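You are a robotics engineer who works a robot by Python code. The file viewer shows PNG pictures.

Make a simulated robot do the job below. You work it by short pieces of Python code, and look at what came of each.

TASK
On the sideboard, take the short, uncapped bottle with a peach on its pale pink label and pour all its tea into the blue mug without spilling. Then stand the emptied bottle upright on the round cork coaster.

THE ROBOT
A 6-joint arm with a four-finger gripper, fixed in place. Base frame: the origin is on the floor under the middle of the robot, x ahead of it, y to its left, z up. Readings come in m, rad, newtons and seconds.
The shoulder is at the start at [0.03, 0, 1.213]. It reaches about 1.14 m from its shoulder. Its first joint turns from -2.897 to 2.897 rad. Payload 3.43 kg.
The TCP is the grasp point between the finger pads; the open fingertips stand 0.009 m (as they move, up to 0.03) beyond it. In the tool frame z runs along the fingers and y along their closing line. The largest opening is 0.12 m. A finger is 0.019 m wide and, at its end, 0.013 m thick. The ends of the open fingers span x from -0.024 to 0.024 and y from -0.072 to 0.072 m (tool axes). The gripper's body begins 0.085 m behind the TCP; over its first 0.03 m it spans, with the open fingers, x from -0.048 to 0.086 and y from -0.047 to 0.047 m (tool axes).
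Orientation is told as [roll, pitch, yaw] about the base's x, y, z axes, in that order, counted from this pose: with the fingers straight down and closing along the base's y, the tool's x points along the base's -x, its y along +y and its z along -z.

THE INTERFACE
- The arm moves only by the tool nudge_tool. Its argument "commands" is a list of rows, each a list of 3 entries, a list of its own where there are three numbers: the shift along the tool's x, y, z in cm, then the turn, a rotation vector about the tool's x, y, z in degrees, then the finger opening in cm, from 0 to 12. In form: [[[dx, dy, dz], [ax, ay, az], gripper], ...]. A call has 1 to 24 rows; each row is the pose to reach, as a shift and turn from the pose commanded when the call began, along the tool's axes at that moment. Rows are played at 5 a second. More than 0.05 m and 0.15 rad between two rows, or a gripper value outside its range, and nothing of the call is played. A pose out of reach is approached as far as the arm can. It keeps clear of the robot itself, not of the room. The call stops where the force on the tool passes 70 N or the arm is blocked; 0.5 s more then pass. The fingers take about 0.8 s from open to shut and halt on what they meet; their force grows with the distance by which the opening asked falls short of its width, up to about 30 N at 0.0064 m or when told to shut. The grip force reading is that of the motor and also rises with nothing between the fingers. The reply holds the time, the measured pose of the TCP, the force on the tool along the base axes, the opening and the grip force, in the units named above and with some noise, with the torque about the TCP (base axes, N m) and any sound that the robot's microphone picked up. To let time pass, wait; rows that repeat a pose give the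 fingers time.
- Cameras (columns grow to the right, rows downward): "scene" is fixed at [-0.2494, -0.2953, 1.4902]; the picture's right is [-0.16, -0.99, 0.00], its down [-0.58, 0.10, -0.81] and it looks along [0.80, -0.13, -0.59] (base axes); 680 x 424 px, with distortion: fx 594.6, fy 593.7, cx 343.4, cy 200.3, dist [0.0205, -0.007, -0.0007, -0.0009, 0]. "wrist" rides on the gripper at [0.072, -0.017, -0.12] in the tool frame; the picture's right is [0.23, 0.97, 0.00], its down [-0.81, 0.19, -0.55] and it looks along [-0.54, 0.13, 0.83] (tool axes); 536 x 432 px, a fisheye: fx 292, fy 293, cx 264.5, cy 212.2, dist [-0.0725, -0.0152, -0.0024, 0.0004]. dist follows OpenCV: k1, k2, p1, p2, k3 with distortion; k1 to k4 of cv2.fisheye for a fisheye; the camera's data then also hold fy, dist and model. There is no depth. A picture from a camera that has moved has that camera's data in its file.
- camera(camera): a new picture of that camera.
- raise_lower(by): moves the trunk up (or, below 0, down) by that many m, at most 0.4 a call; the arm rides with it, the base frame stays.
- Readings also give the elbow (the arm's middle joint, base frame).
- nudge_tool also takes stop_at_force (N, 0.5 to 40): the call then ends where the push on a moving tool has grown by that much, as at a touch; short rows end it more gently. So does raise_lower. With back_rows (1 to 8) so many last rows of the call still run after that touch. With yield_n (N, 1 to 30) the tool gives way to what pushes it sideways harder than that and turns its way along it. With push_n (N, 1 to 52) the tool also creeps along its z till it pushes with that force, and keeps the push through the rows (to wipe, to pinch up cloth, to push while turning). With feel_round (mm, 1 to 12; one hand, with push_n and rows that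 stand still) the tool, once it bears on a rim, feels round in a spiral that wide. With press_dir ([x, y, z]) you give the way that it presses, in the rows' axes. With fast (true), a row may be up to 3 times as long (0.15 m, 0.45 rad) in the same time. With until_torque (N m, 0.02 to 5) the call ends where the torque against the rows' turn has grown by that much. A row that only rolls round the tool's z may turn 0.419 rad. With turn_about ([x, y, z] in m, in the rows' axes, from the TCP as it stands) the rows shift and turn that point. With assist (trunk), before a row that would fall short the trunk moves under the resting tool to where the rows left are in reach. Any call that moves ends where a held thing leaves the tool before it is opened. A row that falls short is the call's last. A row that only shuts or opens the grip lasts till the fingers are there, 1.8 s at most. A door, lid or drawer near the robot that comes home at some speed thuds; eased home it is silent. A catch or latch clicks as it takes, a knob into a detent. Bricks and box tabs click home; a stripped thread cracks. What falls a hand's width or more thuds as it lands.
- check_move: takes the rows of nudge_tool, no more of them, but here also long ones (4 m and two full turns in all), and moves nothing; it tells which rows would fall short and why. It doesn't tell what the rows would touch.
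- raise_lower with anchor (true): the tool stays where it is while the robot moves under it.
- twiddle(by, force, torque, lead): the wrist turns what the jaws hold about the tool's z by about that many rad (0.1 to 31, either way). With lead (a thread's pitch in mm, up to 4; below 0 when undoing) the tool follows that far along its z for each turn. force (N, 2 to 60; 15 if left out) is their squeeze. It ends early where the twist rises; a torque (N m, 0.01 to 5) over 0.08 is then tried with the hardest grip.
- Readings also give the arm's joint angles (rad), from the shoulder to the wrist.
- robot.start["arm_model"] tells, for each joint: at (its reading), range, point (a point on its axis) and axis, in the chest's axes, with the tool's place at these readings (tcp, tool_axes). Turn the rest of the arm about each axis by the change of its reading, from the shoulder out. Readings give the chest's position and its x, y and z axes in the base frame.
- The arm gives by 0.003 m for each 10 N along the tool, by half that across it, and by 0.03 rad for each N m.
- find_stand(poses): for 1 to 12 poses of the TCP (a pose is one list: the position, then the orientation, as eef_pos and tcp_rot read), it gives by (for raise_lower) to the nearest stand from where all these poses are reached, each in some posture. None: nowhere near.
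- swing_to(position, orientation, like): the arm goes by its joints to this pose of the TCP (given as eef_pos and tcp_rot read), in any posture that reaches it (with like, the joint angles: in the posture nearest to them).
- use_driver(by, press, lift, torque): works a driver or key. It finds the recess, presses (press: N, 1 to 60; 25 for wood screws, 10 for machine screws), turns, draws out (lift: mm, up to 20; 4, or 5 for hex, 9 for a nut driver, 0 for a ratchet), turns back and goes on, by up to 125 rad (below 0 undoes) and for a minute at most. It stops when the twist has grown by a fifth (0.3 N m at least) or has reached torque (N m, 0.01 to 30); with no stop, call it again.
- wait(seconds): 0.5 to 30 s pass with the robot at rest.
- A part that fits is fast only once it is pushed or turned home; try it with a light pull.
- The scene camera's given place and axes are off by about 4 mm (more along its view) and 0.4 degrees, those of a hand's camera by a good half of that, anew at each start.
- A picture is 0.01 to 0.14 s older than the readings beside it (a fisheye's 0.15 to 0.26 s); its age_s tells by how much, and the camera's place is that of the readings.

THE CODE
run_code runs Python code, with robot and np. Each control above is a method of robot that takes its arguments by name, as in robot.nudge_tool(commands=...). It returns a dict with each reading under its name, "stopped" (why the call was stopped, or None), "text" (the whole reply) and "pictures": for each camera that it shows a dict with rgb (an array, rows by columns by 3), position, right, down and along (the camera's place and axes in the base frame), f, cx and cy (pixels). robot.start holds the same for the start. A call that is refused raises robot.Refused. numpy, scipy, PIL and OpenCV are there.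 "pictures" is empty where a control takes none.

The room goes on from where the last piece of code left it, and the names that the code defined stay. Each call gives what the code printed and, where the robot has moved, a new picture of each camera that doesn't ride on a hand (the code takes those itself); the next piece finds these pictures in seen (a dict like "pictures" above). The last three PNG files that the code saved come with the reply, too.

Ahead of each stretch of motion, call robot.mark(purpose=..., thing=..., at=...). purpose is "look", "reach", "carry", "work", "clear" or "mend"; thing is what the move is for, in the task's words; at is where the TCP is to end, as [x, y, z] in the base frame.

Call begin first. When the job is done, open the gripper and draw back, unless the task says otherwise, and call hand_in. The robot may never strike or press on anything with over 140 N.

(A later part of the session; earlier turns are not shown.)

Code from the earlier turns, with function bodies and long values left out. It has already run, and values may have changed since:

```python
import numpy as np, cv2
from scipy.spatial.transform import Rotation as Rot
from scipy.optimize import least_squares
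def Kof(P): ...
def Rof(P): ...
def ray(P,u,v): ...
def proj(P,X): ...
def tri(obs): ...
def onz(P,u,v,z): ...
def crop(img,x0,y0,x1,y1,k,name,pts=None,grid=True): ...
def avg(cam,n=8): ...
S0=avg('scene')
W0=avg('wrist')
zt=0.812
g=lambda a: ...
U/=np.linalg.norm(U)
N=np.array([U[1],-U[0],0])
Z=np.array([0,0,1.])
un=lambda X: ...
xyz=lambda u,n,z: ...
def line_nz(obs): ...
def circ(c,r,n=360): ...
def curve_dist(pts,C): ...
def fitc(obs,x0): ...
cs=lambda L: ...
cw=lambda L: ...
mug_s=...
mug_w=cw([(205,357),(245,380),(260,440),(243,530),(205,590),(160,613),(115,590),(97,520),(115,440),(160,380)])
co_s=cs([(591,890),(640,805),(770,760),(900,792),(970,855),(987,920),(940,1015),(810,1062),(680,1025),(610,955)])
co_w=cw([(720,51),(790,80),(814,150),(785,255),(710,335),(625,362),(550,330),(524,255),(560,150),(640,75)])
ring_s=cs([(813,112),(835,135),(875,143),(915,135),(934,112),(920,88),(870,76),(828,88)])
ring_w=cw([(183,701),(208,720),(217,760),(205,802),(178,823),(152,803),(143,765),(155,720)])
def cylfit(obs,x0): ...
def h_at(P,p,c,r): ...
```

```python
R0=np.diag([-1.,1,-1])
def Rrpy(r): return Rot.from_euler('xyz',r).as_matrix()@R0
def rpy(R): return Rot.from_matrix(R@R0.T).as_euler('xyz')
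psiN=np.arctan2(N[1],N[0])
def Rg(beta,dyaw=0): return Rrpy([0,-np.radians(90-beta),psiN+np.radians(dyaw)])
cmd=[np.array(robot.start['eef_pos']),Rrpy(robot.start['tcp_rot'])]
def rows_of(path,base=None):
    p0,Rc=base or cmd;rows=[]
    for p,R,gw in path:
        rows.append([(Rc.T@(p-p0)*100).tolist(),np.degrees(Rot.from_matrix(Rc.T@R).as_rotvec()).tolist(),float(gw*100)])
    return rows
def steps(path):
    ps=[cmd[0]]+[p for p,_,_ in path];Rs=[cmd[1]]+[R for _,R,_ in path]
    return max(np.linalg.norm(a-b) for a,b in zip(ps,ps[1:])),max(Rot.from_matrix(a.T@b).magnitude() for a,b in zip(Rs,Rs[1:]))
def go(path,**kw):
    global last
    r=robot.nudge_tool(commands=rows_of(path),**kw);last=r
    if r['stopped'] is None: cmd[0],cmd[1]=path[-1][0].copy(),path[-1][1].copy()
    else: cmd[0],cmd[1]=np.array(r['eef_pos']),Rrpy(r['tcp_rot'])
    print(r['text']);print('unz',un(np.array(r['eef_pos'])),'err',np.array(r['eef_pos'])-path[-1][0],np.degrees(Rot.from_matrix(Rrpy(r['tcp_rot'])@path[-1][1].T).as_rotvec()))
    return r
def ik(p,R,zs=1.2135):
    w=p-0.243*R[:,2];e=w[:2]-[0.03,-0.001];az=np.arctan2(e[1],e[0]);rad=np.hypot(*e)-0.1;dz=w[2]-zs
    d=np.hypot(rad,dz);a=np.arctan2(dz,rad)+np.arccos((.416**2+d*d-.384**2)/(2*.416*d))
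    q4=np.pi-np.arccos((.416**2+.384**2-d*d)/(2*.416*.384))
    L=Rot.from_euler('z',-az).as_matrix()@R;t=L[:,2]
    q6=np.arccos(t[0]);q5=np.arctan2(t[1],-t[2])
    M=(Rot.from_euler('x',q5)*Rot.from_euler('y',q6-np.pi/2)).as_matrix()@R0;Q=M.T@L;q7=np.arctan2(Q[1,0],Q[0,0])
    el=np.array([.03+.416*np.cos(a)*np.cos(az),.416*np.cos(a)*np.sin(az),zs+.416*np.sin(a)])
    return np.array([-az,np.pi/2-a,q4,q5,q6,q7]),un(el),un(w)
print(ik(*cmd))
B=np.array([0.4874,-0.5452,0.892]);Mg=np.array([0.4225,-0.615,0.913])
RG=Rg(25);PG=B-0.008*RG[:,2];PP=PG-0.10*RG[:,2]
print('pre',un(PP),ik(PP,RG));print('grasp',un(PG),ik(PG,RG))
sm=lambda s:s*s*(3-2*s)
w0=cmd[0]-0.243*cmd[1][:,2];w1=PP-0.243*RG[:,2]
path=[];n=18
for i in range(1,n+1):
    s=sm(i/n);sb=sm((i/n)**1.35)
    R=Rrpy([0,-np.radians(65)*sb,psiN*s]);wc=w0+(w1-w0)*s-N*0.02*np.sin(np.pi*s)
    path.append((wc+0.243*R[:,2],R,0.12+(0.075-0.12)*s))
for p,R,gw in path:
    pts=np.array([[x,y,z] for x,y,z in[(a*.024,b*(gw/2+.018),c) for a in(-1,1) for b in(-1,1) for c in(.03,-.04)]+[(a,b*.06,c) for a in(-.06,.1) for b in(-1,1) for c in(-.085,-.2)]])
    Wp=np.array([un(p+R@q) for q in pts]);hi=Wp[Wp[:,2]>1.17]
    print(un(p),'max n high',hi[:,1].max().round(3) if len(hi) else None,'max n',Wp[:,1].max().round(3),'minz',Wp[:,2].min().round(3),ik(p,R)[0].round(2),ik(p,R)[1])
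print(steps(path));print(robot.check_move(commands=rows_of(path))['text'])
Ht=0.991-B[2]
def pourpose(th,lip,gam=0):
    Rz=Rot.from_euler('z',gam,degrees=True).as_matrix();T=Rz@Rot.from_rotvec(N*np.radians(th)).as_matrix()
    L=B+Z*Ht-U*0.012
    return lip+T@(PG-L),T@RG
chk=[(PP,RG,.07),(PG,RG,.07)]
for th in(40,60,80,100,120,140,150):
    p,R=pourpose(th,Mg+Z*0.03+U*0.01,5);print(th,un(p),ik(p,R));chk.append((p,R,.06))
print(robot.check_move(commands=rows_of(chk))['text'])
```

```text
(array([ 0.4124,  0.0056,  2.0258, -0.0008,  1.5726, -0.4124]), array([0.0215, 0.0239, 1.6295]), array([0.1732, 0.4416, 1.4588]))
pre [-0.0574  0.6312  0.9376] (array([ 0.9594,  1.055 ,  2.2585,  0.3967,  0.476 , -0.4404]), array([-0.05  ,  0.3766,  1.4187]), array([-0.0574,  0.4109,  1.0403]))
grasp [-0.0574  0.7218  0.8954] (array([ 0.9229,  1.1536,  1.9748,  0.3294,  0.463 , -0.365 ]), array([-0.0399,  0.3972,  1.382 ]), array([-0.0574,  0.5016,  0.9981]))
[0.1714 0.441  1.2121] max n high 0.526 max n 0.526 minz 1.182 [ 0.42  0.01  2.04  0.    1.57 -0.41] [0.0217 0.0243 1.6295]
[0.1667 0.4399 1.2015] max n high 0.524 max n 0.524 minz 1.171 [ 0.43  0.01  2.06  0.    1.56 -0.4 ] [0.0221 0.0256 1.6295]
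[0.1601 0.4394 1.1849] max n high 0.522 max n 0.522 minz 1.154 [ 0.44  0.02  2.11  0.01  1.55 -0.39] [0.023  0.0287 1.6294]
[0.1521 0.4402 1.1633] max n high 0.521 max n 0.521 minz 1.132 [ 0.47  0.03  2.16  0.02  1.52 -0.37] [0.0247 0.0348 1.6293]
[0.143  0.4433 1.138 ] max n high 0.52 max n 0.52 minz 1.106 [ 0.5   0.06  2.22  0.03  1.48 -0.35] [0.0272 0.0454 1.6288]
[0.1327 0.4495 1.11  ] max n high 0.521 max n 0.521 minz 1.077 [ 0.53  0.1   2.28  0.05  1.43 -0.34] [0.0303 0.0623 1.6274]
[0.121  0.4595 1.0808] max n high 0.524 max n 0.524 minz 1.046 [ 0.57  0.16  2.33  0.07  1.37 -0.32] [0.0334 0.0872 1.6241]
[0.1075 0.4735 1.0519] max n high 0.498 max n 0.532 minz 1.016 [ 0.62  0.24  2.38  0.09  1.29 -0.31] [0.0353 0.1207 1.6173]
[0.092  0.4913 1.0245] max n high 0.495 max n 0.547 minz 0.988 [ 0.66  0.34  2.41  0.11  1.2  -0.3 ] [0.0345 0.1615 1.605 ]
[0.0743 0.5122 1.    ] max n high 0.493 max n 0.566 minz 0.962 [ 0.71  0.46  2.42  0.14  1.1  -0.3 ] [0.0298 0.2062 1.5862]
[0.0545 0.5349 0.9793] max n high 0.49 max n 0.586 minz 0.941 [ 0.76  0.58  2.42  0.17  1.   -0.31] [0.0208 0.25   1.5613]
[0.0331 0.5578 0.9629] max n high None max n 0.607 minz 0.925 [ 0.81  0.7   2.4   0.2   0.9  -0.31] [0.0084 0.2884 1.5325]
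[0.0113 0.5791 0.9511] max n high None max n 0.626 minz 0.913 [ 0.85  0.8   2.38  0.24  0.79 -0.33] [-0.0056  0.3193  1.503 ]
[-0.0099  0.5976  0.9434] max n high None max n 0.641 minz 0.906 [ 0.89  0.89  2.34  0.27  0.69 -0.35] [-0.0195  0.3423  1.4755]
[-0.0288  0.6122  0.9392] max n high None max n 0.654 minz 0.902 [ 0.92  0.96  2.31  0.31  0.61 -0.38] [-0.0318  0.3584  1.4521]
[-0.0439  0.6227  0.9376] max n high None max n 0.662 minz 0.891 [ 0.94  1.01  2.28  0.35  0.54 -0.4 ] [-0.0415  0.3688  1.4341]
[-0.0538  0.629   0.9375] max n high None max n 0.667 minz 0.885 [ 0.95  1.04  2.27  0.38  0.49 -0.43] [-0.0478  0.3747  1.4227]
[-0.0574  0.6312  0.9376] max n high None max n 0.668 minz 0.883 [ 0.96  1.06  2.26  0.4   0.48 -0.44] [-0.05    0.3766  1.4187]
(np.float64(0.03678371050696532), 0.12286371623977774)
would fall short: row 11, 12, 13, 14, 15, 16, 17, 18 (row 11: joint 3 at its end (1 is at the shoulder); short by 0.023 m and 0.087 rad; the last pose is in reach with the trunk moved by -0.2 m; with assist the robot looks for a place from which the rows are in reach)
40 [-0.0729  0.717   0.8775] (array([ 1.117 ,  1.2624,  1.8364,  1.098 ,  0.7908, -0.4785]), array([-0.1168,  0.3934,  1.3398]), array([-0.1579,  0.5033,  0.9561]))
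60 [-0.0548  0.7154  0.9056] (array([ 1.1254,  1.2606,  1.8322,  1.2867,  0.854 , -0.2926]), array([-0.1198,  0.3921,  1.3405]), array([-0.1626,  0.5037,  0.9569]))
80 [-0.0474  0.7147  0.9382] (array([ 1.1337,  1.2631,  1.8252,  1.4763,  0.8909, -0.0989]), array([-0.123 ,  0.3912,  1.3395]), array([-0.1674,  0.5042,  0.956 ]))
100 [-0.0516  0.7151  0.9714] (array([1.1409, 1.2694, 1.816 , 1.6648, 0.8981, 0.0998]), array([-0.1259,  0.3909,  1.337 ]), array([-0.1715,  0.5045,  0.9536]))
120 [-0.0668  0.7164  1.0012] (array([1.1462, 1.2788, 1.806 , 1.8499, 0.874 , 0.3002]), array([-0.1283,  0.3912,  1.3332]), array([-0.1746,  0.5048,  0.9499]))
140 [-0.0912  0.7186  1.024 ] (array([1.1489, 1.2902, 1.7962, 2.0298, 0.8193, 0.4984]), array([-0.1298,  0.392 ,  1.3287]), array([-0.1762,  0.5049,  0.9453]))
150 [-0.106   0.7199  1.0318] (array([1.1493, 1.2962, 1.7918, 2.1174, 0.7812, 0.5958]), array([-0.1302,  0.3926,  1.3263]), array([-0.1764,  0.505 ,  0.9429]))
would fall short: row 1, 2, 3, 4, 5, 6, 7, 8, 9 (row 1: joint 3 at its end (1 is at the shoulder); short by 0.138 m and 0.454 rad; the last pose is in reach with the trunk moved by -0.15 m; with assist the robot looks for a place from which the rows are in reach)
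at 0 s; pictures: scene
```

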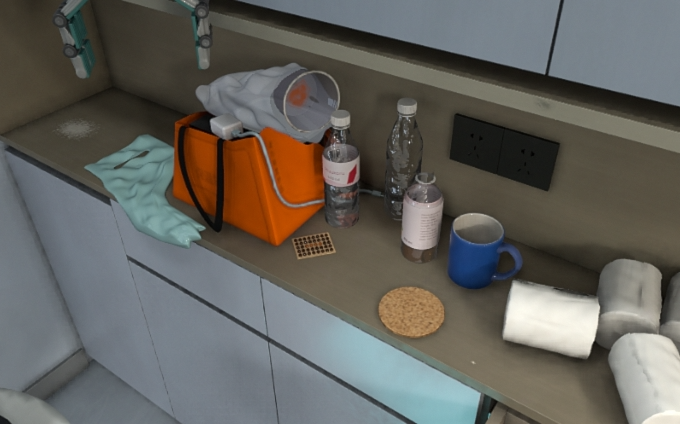

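```python
Co=np.array([0.3581,-0.4992,0.821])
def rep(name,p,R):
    q,el,w=ik(p,R,1.0135);print(name,q.round(2),'abs',round(q[1]+q[2],3),'el',el,robot.find_stand(poses=[list(p)+list(rpy(R))])['text'])
for beta in(25,30):
    RG=Rg(beta);PG=B-0.008*RG[:,2];PP=PG-0.10*RG[:,2]
    rep('pre',PP,RG);rep('grasp',PG,RG)
    for th in(40,90,140): rep('pour%d'%th,*pourpose(th,Mg+Z*0.03+U*0.01,5))
    for dy in(0,10,20):
        R=Rg(beta,dy);p=np.array([Co[0],Co[1],B[2]+.004])-0.008*R[:,2];rep('place%d'%dy,p,R);rep('  back',p-0.08*R[:,2],R)
```

```text
pre [ 0.96  0.39  2.38  0.4   0.48 -0.44] abs 2.772 el [-0.0101  0.1763  1.3985] by: -0.2
grasp [ 0.92  0.61  2.14  0.33  0.46 -0.37] abs 2.753 el [-0.0175  0.2584  1.3534] by: -0.2
pour40 [ 1.12  0.75  2.05  1.1   0.79 -0.48] abs 2.799 el [-0.0777  0.2877  1.3178] by: -0.2
pour90 [ 1.14  0.76  2.03  1.57  0.9  -0.  ] abs 2.791 el [-0.0839  0.2878  1.3156] by: -0.2
pour140 [1.15 0.79 2.02 2.03 0.82 0.5 ] abs 2.805 el [-0.09    0.2941  1.3077] by: -0.2
place0 [ 1.12  0.5   2.43  0.65  0.56 -0.73] abs 2.937 el [-0.05    0.2091  1.3781] by: None
  back [ 1.21  0.31  2.61  0.74  0.61 -0.84] abs 2.916 el [-0.033   0.135   1.4101] by: -0.2
place10 [ 1.21  0.52  2.38  0.9   0.75 -1.04] abs 2.902 el [-0.0689  0.2069  1.3751] by: -0.2
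  back [ 1.34  0.34  2.53  0.97  0.85 -1.14] abs 2.871 el [-0.0545  0.1376  1.4059] by: -0.2
place20 [ 1.28  0.54  2.31  1.02  0.95 -1.23] abs 2.852 el [-0.086   0.2075  1.3701] by: -0.2
  back [ 1.43  0.39  2.42  1.07  1.07 -1.31] abs 2.81 el [-0.0761  0.1445  1.399 ] by: -0.2
pre [ 0.95  0.32  2.34  0.32  0.55 -0.37] abs 2.66 el [-0.0042  0.1516  1.4079] by: -0.2
grasp [ 0.92  0.58  2.11  0.26  0.54 -0.31] abs 2.686 el [-0.0147  0.2455  1.3624] by: -0.1
pour40 [ 1.13  0.73  2.01  1.05  0.88 -0.45] abs 2.738 el [-0.0786  0.2798  1.3242] by: -0.2
pour90 [ 1.16  0.78  1.98  1.57  1.01 -0.  ] abs 2.755 el [-0.0923  0.2899  1.3107] by: -0.2
pour140 [1.16 0.84 1.97 2.08 0.91 0.47] abs 2.804 el [-0.0989  0.3059  1.2927] by: -0.2
place0 [ 1.11  0.44  2.41  0.54  0.62 -0.63] abs 2.852 el [-0.0405  0.1888  1.3895] by: -0.2
  back [ 1.19  0.21  2.57  0.62  0.66 -0.74] abs 2.778 el [-0.0151  0.1008  1.4203] by: -0.2
place10 [ 1.2   0.46  2.36  0.78  0.78 -0.95] abs 2.823 el [-0.0574  0.1893  1.3861] by: -0.2
  back [ 1.31  0.25  2.5   0.85  0.86 -1.06] abs 2.749 el [-0.0336  0.1103  1.4163] by: -0.2
place20 [ 1.27  0.49  2.29  0.92  0.96 -1.16] abs 2.781 el [-0.0735  0.1927  1.3808] by: -0.2
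  back [ 1.4   0.31  2.4   0.97  1.07 -1.25] abs 2.707 el [-0.0548  0.1235  1.4097] by: -0.2
at 0 s; pictures: scene
```

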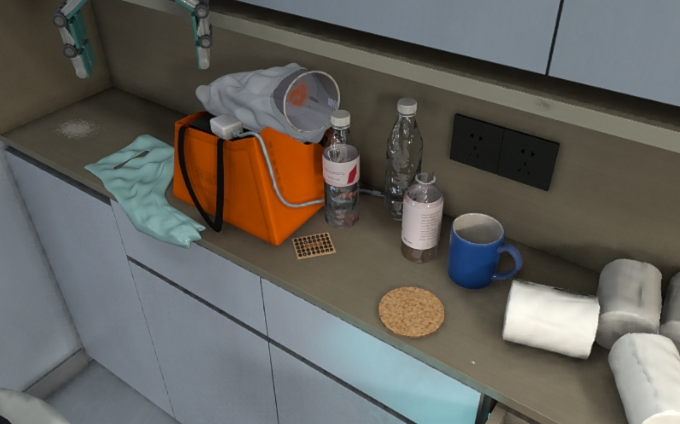

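```python
BETA=28;RG=Rg(BETA);PG=B-0.009*RG[:,2];PP=PG-0.10*RG[:,2]
robot.mark(purpose='reach',thing='short uncapped bottle with the peach label',at=PP.tolist())
r=robot.raise_lower(by=-0.2);print(r['text'])
cmd[0],cmd[1]=np.array(r['eef_pos']),Rrpy(r['tcp_rot'])
W1=avg('wrist');print(W1['position'])
crop(g(W1['rgb']),0,0,536,432,2,'w.png',grid=False)
```

```text
clock: 3.0
eef_pos: [0.4391, -0.1804, 1.0164]
tcp_rot: [0.0, 0.002, 0.0]
force: [0.1, 0.1, -0.3]
ft_torque: [0.01, -0.02, -0.01]
grip_width: 0.1195
grasp_force: 0.0
joint angles: [0.415, 0.005, 0.0, 2.03, 0.0, 1.571, -0.415]
elbow: [0.0327, -0.001, 1.4338]
trunk travel left (down, up): [0.0, 0.54]
chest position: [0.0024, -0.0003, 1.0132]
chest axes: [[1.0, 0.0, -0.0018], [0.0, 1.0, 0.0001], [0.0018, -0.0001, 1.0]]
[ 0.3687 -0.197   1.1345]
at 3 s; pictures: scene, w.png
```

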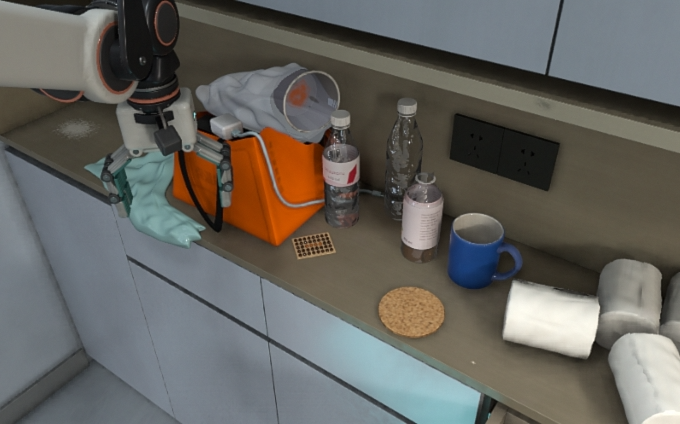

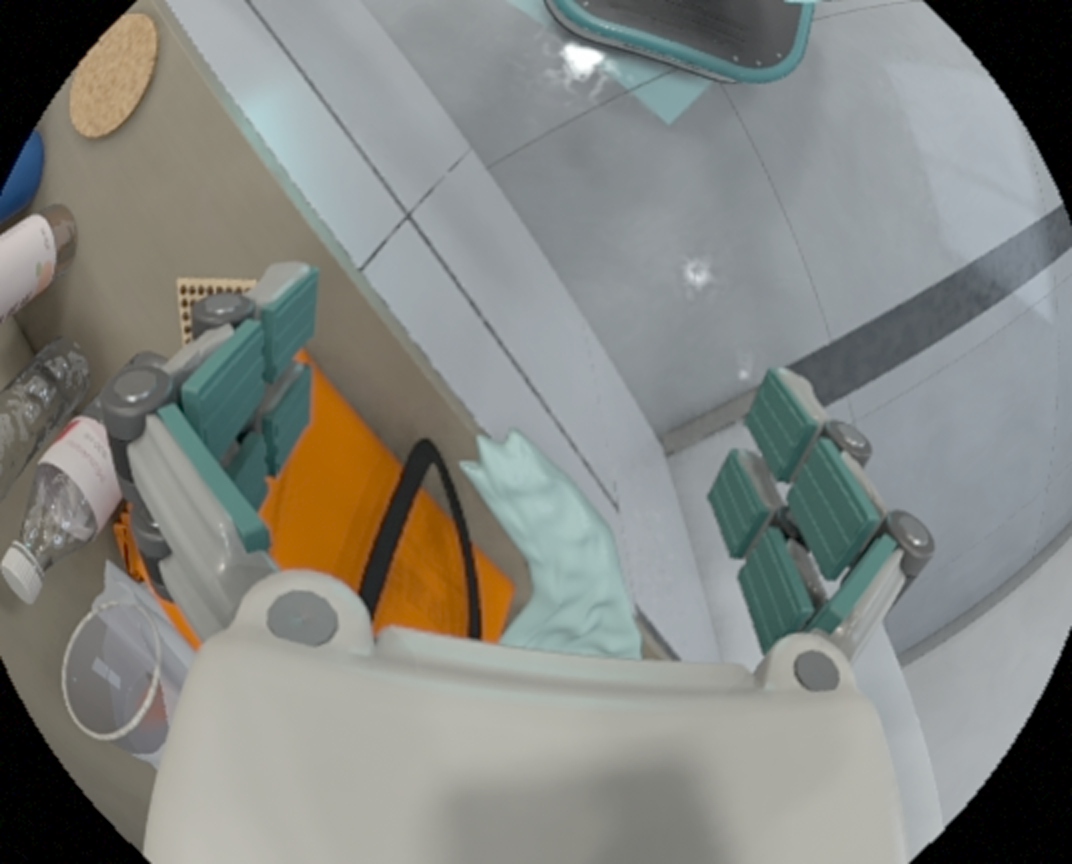

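```python
w0=cmd[0]-0.243*cmd[1][:,2];w1=PP-0.243*RG[:,2]
path=[];n=15
for i in range(1,n+1):
    s=sm(i/n);sb=sm((i/n)**1.25)
    R=Rrpy([0,-np.radians(90-BETA)*sb,psiN*s]);wc=w0+(w1-w0)*s-N*0.015*np.sin(np.pi*s)
    path.append((wc+0.243*R[:,2],R,0.12+(0.075-0.12)*s))
ok=True
for p,R,gw in path:
    pts=np.array([[x,y,z] for x,y,z in[(a*.024,b*(gw/2+.018),c) for a in(-1,1) for b in(-1,1) for c in(.03,-.04)]+[(a,b*.06,c) for a in(-.06,.1) for b in(-1,1) for c in(-.085,-.2)]])
    Wp=np.array([un(p+R@q) for q in pts]);L=Wp[Wp[:,0]>0.10];hi=Wp[Wp[:,2]>1.17]
    a=L[:,1].max() if len(L) else 0;b=hi[:,1].max() if len(hi) else 0
    print(un(p),round(a,3),round(b,3),Wp[:,2].min().round(3));ok&=(a<0.575 and b<0.52)
c=robot.check_move(commands=rows_of(path))['text'];print(steps(path),c,ok)
if ok and c.startswith('every'):
    go(path)
    W2=avg('wrist');S2=avg('scene')
    crop(g(W2['rgb']),0,0,536,432,2,'w.png',grid=False)
```

```text
[0.171  0.4422 1.0138] 0.527 0.526 0.984
[0.1653 0.4426 1.0066] 0.526 0.524 0.976
[0.1574 0.4451 0.9957] 0.526 0.521 0.964
[0.1477 0.4507 0.9823] 0.527 0.517 0.95
[0.1359 0.4606 0.9676] 0.53 0.514 0.934
[0.1216 0.4753 0.9533] 0.479 0 0.918
[0.1042 0.4947 0.9409] 0.497 0 0.904
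[0.0834 0.5178 0.9315] 0.529 0 0.894
[0.0595 0.543  0.926 ] 0.561 0 0.888
[0.0334 0.568  0.9246] 0.593 0 0.886
[0.0068 0.5905 0.9267] 0 0 0.889
[-0.0181  0.6088  0.9313] 0 0 0.894
[-0.0386  0.6221  0.9367] 0 0 0.898
[-0.0524  0.6301  0.9413] 0 0 0.895
[-0.0574  0.6328  0.9432] 0 0 0.895
(np.float64(0.036174068065070904), 0.13894080154446642) every row is in reach False
at 3 s; pictures: scene
```

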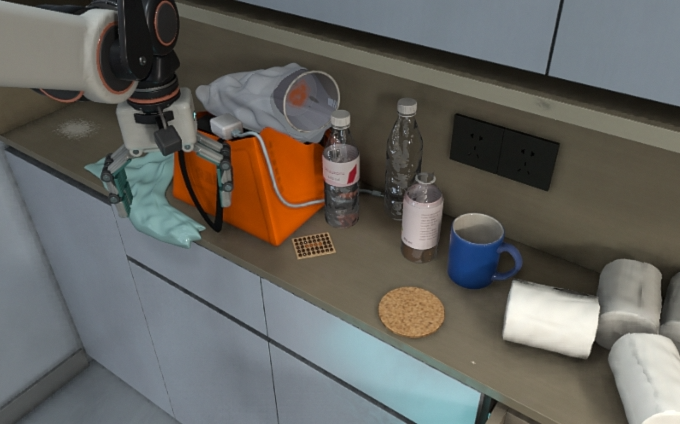

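```python
z0=cmd[0][2]
path=[(np.array([p[0],p[1],z0+(PP[2]-z0)*sm((i+1)/n)]),R,gw) for i,(p,R,gw) in enumerate(path)]
c=robot.check_move(commands=rows_of(path))['text'];print(steps(path),c)
if c.startswith('every'):
    go(path)
    W2=avg('wrist');S2=avg('scene')
    crop(g(W2['rgb']),0,0,536,432,2,'w.png',grid=False)
```

```text
(np.float64(0.03677762095181587), 0.13894080154446642) every row is in reach
clock: 7.5
eef_pos: [0.4153, -0.4798, 0.9432]
tcp_rot: [-0.001, -1.081, -0.76]
force: [0.0, -0.8, -0.8]
ft_torque: [0.02, 0.02, 0.01]
grip_width: 0.0748
grasp_force: 0.1
joint angles: [0.965, 0.344, 0.0, 2.705, 0.363, 0.525, -0.414]
elbow: [0.1088, -0.1152, 1.4038]
joints allow a turn about the tool's z of: [3.316, -2.618]
trunk travel left (down, up): [0.0, 0.54]
chest position: [0.0014, -0.0008, 1.0145]
chest axes: [[1.0, 0.0, -0.0015], [0.0, 1.0, 0.0011], [0.0015, -0.0011, 1.0]]
unz [-0.0599  0.6317  0.9432] err [-0.0025 -0.0011  0.    ] [0.0242 0.0644 0.1082]
at 7 s; pictures: scene, w.png
```

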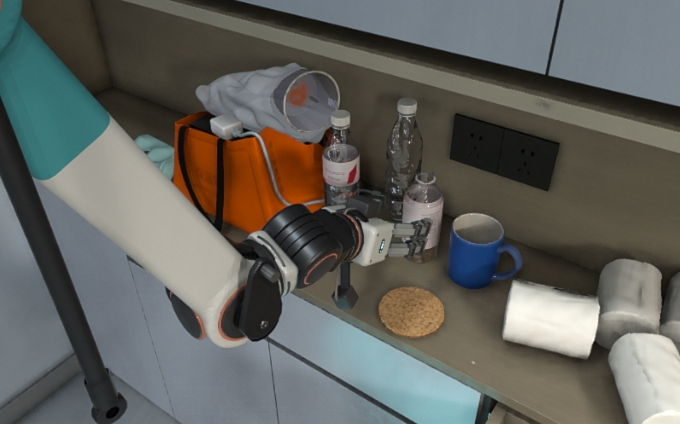

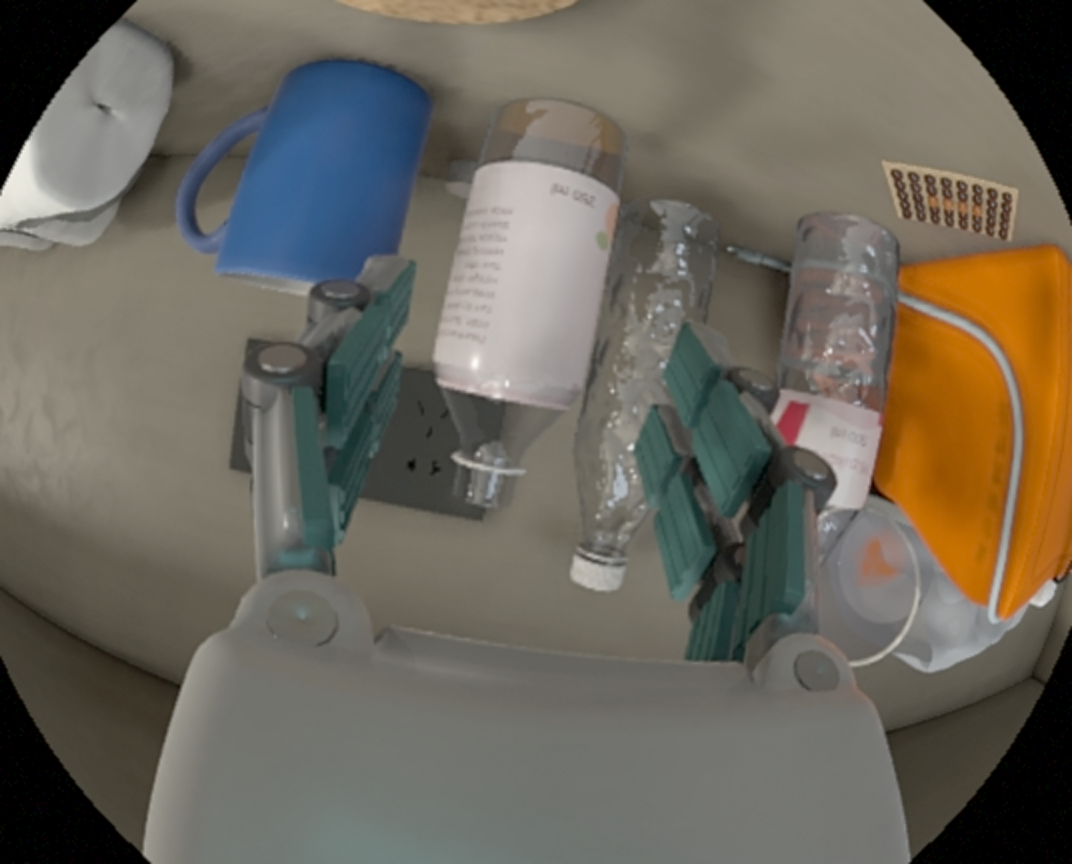

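```python
crop(g(W2['rgb']),200,40,330,270,6,'w.png')
crop(g(W2['rgb']),85,20,225,160,8,'w2.png')
crop(g(W2['rgb']),210,185,300,265,12,'w3.png')
E=[];
for i in range(10):
    r=robot.camera(camera='wrist');E.append(r['pictures']['wrist']['position'])
print(r['text']);print(np.mean(E,0),np.std(E,0),W2['position'])
print(np.mean(E,0)-cmd[1]@np.array([.072,-.017,-.12]),cmd[0])
```

```text
taken
[ 0.3041 -0.3957  0.9339] [0. 0. 0.] [ 0.3041 -0.3957  0.9339]
[ 0.4169 -0.48    0.9411] [ 0.4178 -0.4787  0.9432]
at 7 s; pictures: w.png, w2.png, w3.png
```

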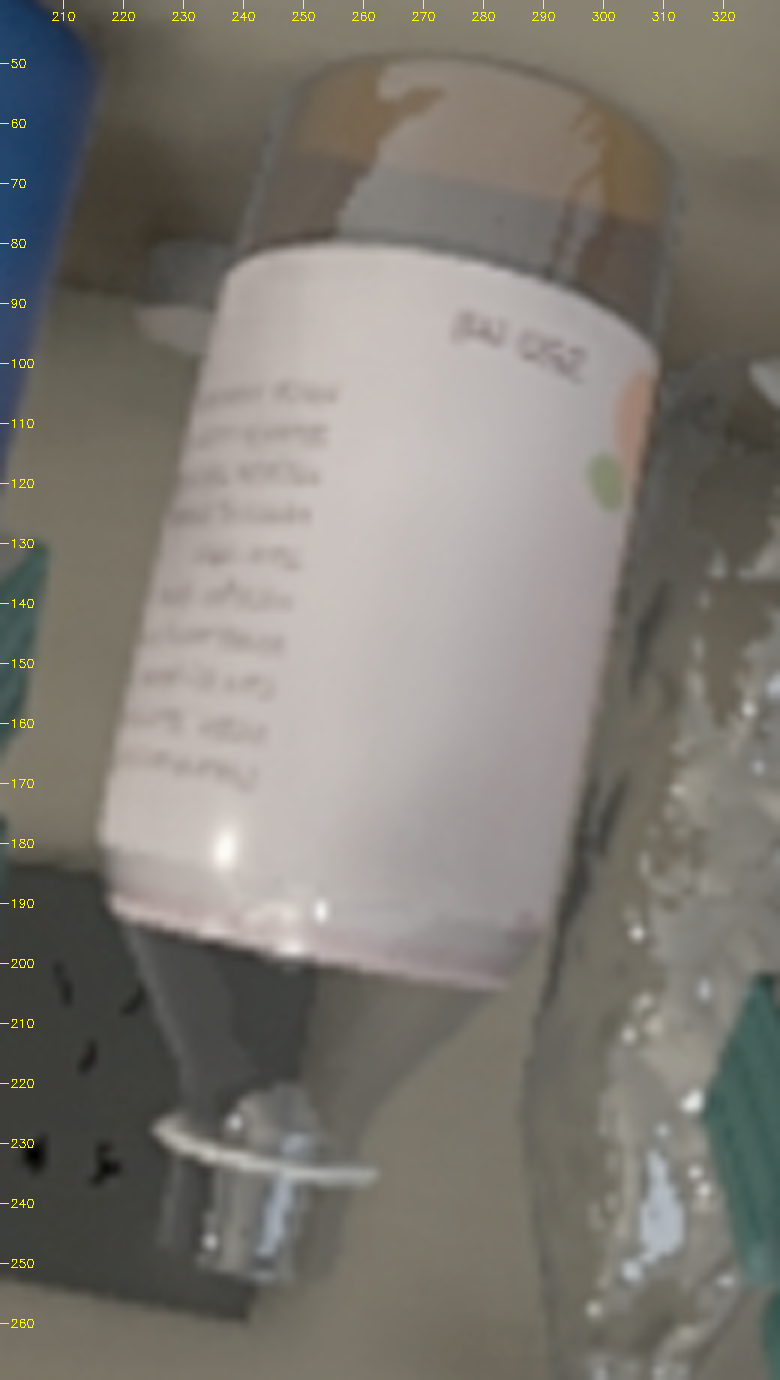

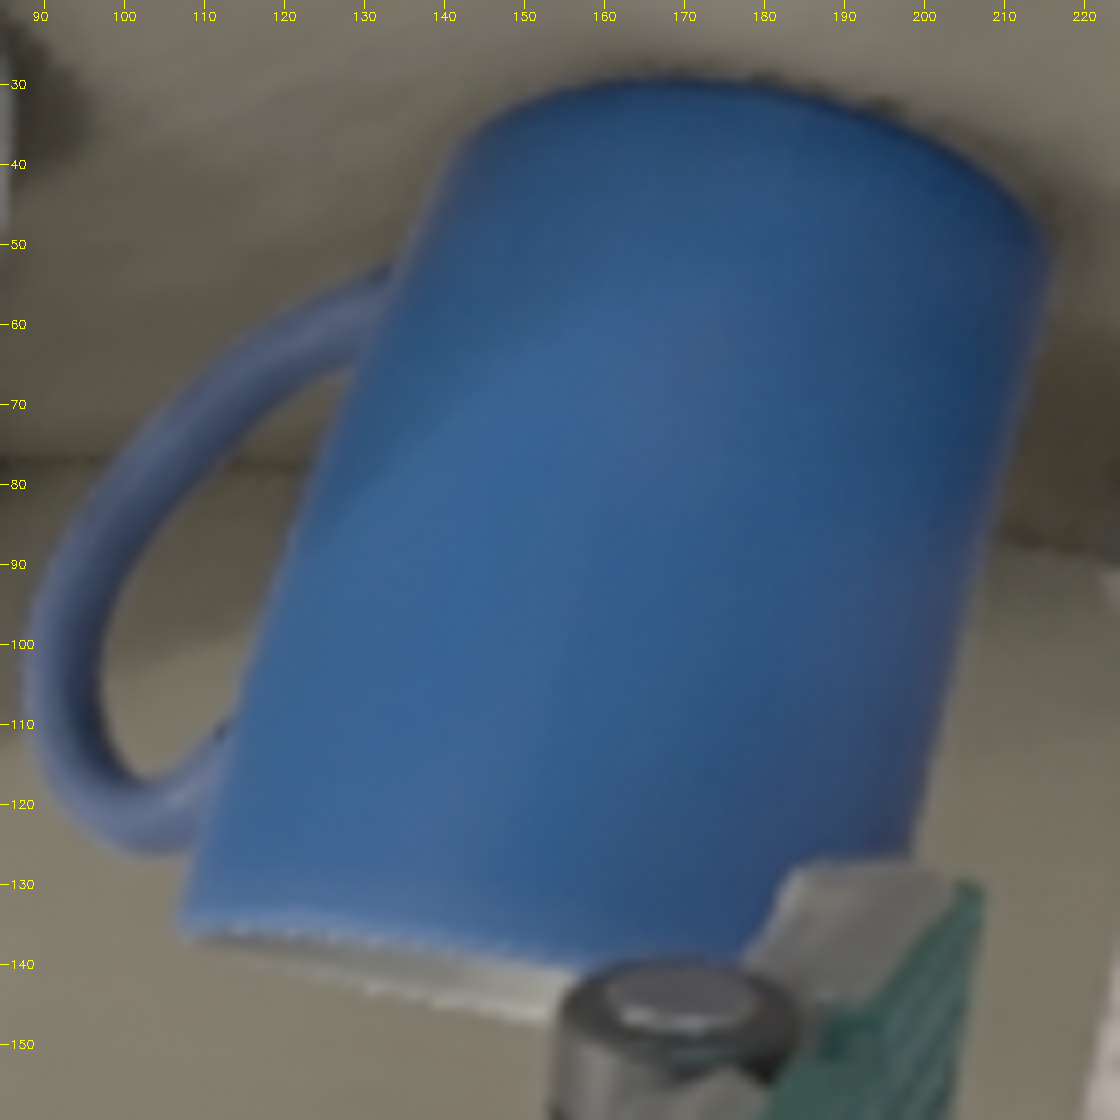

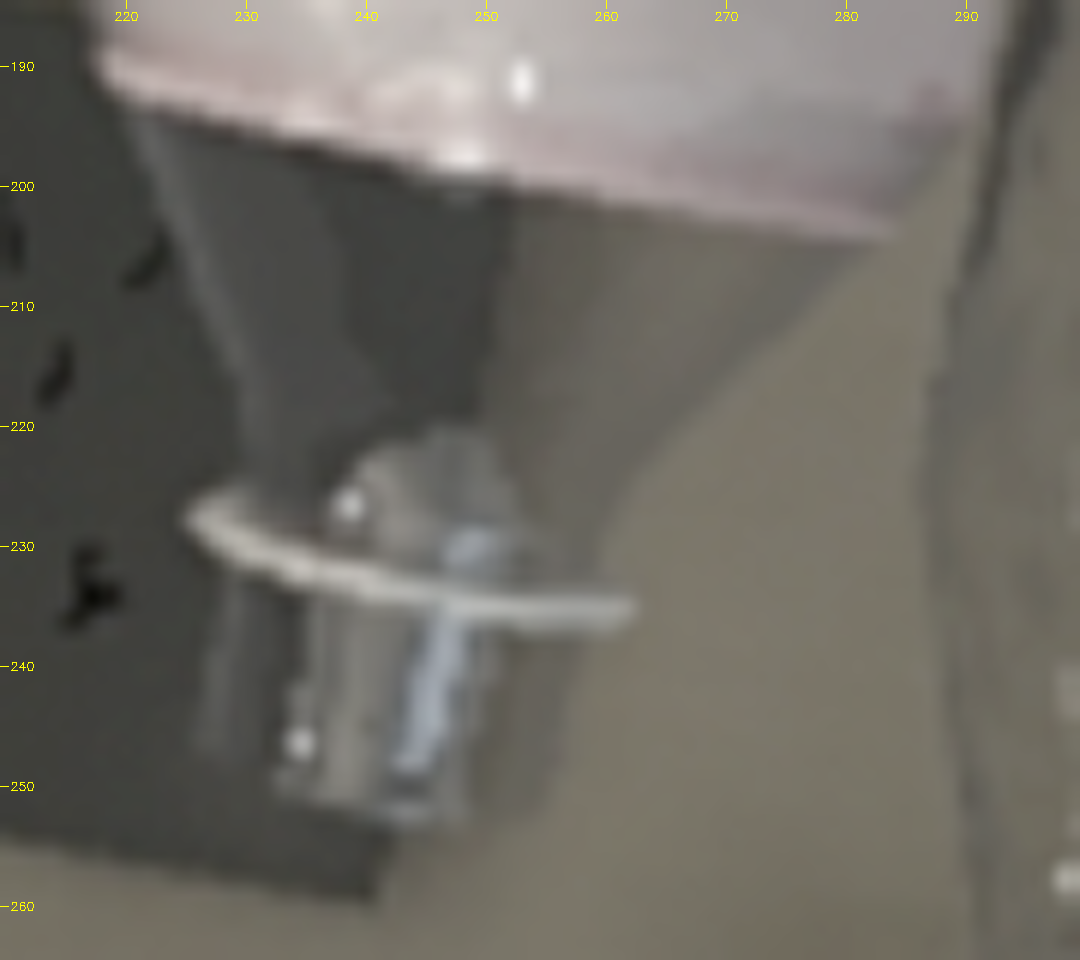

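```python
c1=lambda L:[(200+x/6-.5,40+y/6-.5) for x,y in L]
c2=lambda L:[(85+x/8-.5,20+y/8-.5) for x,y in L]
c3=lambda L:[(210+x/12-.5,185+y/12-.5) for x,y in L]
bS=(S0,cs([(738,280),(734,380),(729,480),(978,280),(966,380),(953,490)]));bW=(W0,cw([(290,590),(400,548),(350,785),(440,735)]))
b2=(W2,c1([(222,290),(180,460),(140,640),(102,820),(657,375),(628,540),(590,720),(553,890)]))
x,e=cylfit([bS,bW,b2],[.488,-.544,.03]);print('bottle',x,un(np.r_[x[:2],0]),e);Bxy=x
x,e=cylfit([bW,b2],[.488,-.544,.03]);print('bottle w only',x,un(np.r_[x[:2],0]),e)
m2=(W2,c2([(440,180),(345,420),(270,620),(185,890),(1045,290),(995,500),(950,690),(915,840)]))
mS=(S0,cs([(1026,450),(1015,560),(1007,660),(1335,480),(1298,660)]));mW=(W0,cw([(250,342),(340,324),(230,578),(340,530)]))
x,e=cylfit([mS,mW,m2],[.4246,-.616,.04]);print('mug',x,un(np.r_[x[:2],0]),e);Mxy=x
rim2=c2([(180,928),(300,925),(420,942),(540,965),(300,975),(420,1002),(530,1022)])
x,e=fitc([(S0,mug_s),(W0,mug_w),(W2,rim2)],[.4246,-.616,.91,.04]);print('rim',x,un(x[:3]),e)
ring2=c3([(187,518),(260,565),(400,597),(540,615),(636,606)])
x,e=fitc([(S0,ring_s),(W0,ring_w),(W2,ring2)],[.488,-.544,.97,.016]);print('ring',x,un(x[:3]),e)
def rz(P,p,c):
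    o,d=ray(P,*p);e=np.array(c)-o[:2];t=(d[:2]@e)/(d[:2]@d[:2]);X=o+t*d;return np.linalg.norm(X[:2]-c).round(4),X[2].round(4)
for p in c3([(195,750),(545,810),(225,590),(580,650),(240,400),(640,470),(175,260),(760,350),(100,70),(890,232),(960,130)]): print(rz(W2,p,Bxy[:2]))
print('lip front',h_at(W2,c3([(400,822)])[0],Bxy[:2],.0125),'base',h_at(W2,c1([(480,58)])[0],Bxy[:2],.028),'tea',h_at(W2,c1([(470,180)])[0],Bxy[:2],.030),'lab',h_at(W2,c1([(450,255)])[0],Bxy[:2],.031))
print('mug base',h_at(W2,c2([(770,85)])[0],Mxy[:2],.036))
# coaster with all the views
co1=[(x/2,y/2) for x,y in [(140,13),(157,35),(150,80),(125,122),(95,137),(72,120),(71,85),(100,32)]]
co2=[(x/2,y/2) for x,y in [(340,1),(400,17),(470,23),(540,16),(578,1)]]
for ob in([(S0,co_s),(W0,co_w),(W1,co1),(W2,co2)],[(W0,co_w),(W1,co1),(W2,co2)]):
    x,e=fitc(ob,[.36,-.5,.82,.05]);print('co',x,un(x[:3]),e)
# fingers in the wrist picture
Pm=np.array(last['eef_pos']);Rm=Rrpy(last['tcp_rot'])
for nm,p in dict(Rtip=(207.5,130.5),Ltip=(343,160.5),Rtip2=(199.5,176),Ltip2=(326,202.5)).items():
    o,d=ray(W2,*p);o=Rm.T@(o-Pm);d=Rm.T@d;x=.024 if '2' not in nm else -.005;print(nm,o,o+d*(x-o[0])/d[0])
```

```text
bottle [ 0.4871 -0.5461  0.0311] [-0.0582  0.7295  0.    ] [ 0.0015  0.0006 -0.0001 -0.0002 -0.0001  0.     -0.0005 -0.0007  0.0004
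 -0.0001  0.0005  0.0004  0.0002  0.0002 -0.0005 -0.0002 -0.0005 -0.0008]
bottle w only [ 0.4879 -0.5472  0.0311] [-0.0585  0.7308  0.    ] [-0.     -0.0002  0.0001 -0.0003  0.0002  0.0002 -0.     -0.0001  0.0001
  0.0004  0.     -0.0003]
mug [ 0.4221 -0.6151  0.0379] [-0.153   0.7302  0.    ] [ 0.0014  0.0003 -0.0012  0.001   0.0009  0.0004 -0.0009 -0.0004 -0.0022
 -0.0012 -0.0011 -0.0001  0.0011 -0.001   0.0004  0.0012  0.0015]
rim [ 0.4217 -0.6135  0.916   0.0395] [-0.1522  0.7288  0.916 ] 0.7302713459151419
ring [ 0.4871 -0.5454  0.9724  0.0159] [-0.0578  0.729   0.9724] 0.7470142553301569
(np.float64(0.0129), np.float64(0.9882))
(np.float64(0.0117), np.float64(0.9874))
(np.float64(0.0129), np.float64(0.9767))
(np.float64(0.0118), np.float64(0.9759))
(np.float64(0.0143), np.float64(0.9637))
(np.float64(0.0133), np.float64(0.9629))
(np.float64(0.0205), np.float64(0.9552))
(np.float64(0.0196), np.float64(0.9532))
(np.float64(0.0279), np.float64(0.9436))
(np.float64(0.0266), np.float64(0.9436))
(np.float64(0.0298), np.float64(0.9359))
lip front 0.987488837831744 base 0.8232111885455614 tea 0.8433033017942765 lab 0.8549321373894827
mug base 0.8228247021013385
co [ 0.358  -0.4977  0.8239  0.0515] [-0.1124  0.6027  0.8239] 1.6732633207916388
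co [ 0.3576 -0.4943  0.8264  0.0509] [-0.1103  0.6     0.8264] 1.7189208436914611
Rtip [ 0.0734 -0.0158 -0.1179] [ 0.024  -0.0342  0.0236]
Ltip [ 0.0734 -0.0158 -0.1179] [0.024  0.0397 0.0246]
Rtip2 [ 0.0734 -0.0158 -0.1179] [-0.005  -0.0352  0.0274]
Ltip2 [ 0.0734 -0.0158 -0.1179] [-0.005   0.04    0.0269]
at 7 s; pictures: none, as the robot has not moved
```

```python
B=np.array([0.4874,-0.5462,0.896]);Mg=np.array([0.422,-0.6143,0.916]);LIPZ=0.988
PG=B-0.009*RG[:,2];PG=PG+U*((cmd[0]@U-0.001)-PG@U)
print(un(PG))
robot.mark(purpose='reach',thing='short uncapped bottle with the peach label',at=PG.tolist())
p0=cmd[0].copy();n=8
path=[(p0+(PG-p0)*sm(i/n),RG,0.0715) for i in range(1,n+1)]
go(path)
W3=avg('wrist',4);S3=avg('scene',4)
crop(g(W3['rgb']),0,0,536,432,2,'w.png',grid=False);crop(g(S3['rgb']),340,150,530,320,6,'s.png')
```

```text
[-0.0584  0.7218  0.9002]
clock: 9.5
eef_pos: [0.4816, -0.5412, 0.9001]
tcp_rot: [-0.001, -1.079, -0.762]
force: [-0.8, -0.4, 0.3]
ft_torque: [-0.01, 0.02, 0.03]
grip_width: 0.072
grasp_force: 0.0
joint angles: [0.925, 0.574, 0.0, 2.698, 0.297, 0.515, -0.337]
elbow: [0.1669, -0.1812, 1.3642]
joints allow a turn about the tool's z of: [3.316, -2.618]
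trunk travel left (down, up): [0.0, 0.54]
chest position: [0.0019, -0.0012, 1.0145]
chest axes: [[1.0, 0.0, -0.002], [0.0, 1.0, 0.0015], [0.002, -0.0015, 1.0]]
unz [-0.0585  0.7221  0.9001] err [ 0.0001 -0.0003 -0.0001] [ 0.1033  0.1473 -0.0064]
at 10 s; pictures: scene, w.png, s.png
```

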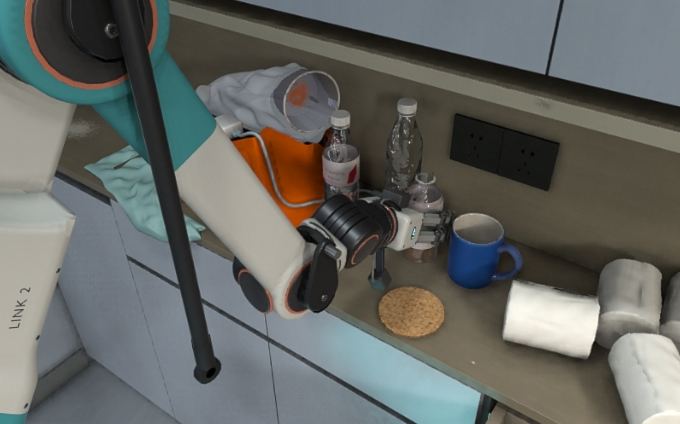

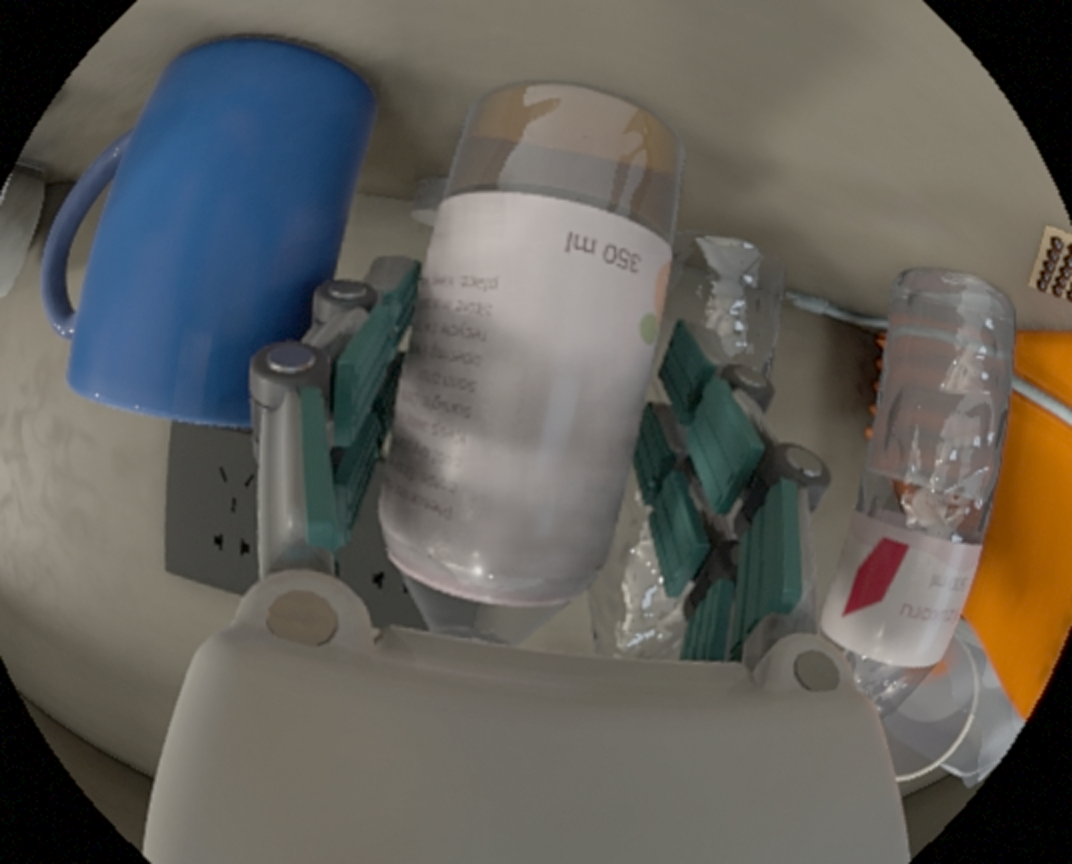

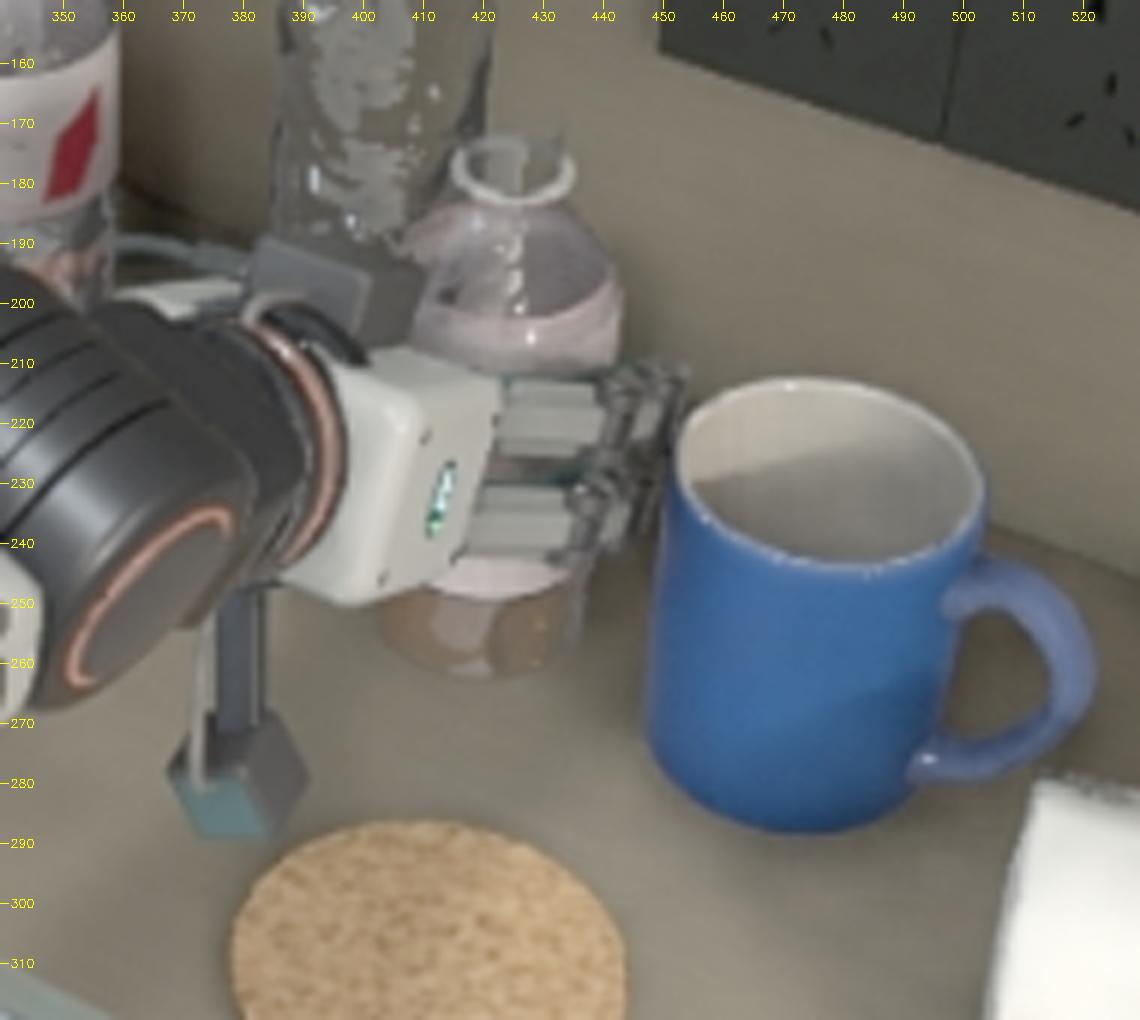

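```python
GW=0.0565
go([(PG,RG,GW)]*2)
W4=avg('wrist',4);S4=avg('scene',4)
crop(g(W4['rgb']),0,0,536,432,2,'w.png',grid=False);crop(g(S4['rgb']),340,150,530,320,6,'s.png')
```

```text
clock: 10.5
eef_pos: [0.4822, -0.5408, 0.9007]
tcp_rot: [0.011, -1.084, -0.772]
force: [-0.7, 0.3, 0.2]
mean force: [0.15, 0.04, 0.15]
ft_torque: [0.0, 0.02, 0.01]
grip_width: 0.061
grasp_force: 17.7
joint angles: [0.927, 0.578, 0.0, 2.704, 0.304, 0.51, -0.34]
elbow: [0.1696, -0.1801, 1.3621]
joints allow a turn about the tool's z of: [3.316, -2.618]
trunk travel left (down, up): [0.0, 0.54]
chest position: [0.0019, -0.0013, 1.0145]
chest axes: [[1.0, 0.0, -0.002], [0.0, 1.0, 0.0016], [0.002, -0.0016, 1.0]]
unz [-0.0578  0.7222  0.9007] err [0.0007 0.0001 0.0005] [ 0.1372 -0.2832  0.028 ]
at 11 s; pictures: scene, w.png, s.png
```

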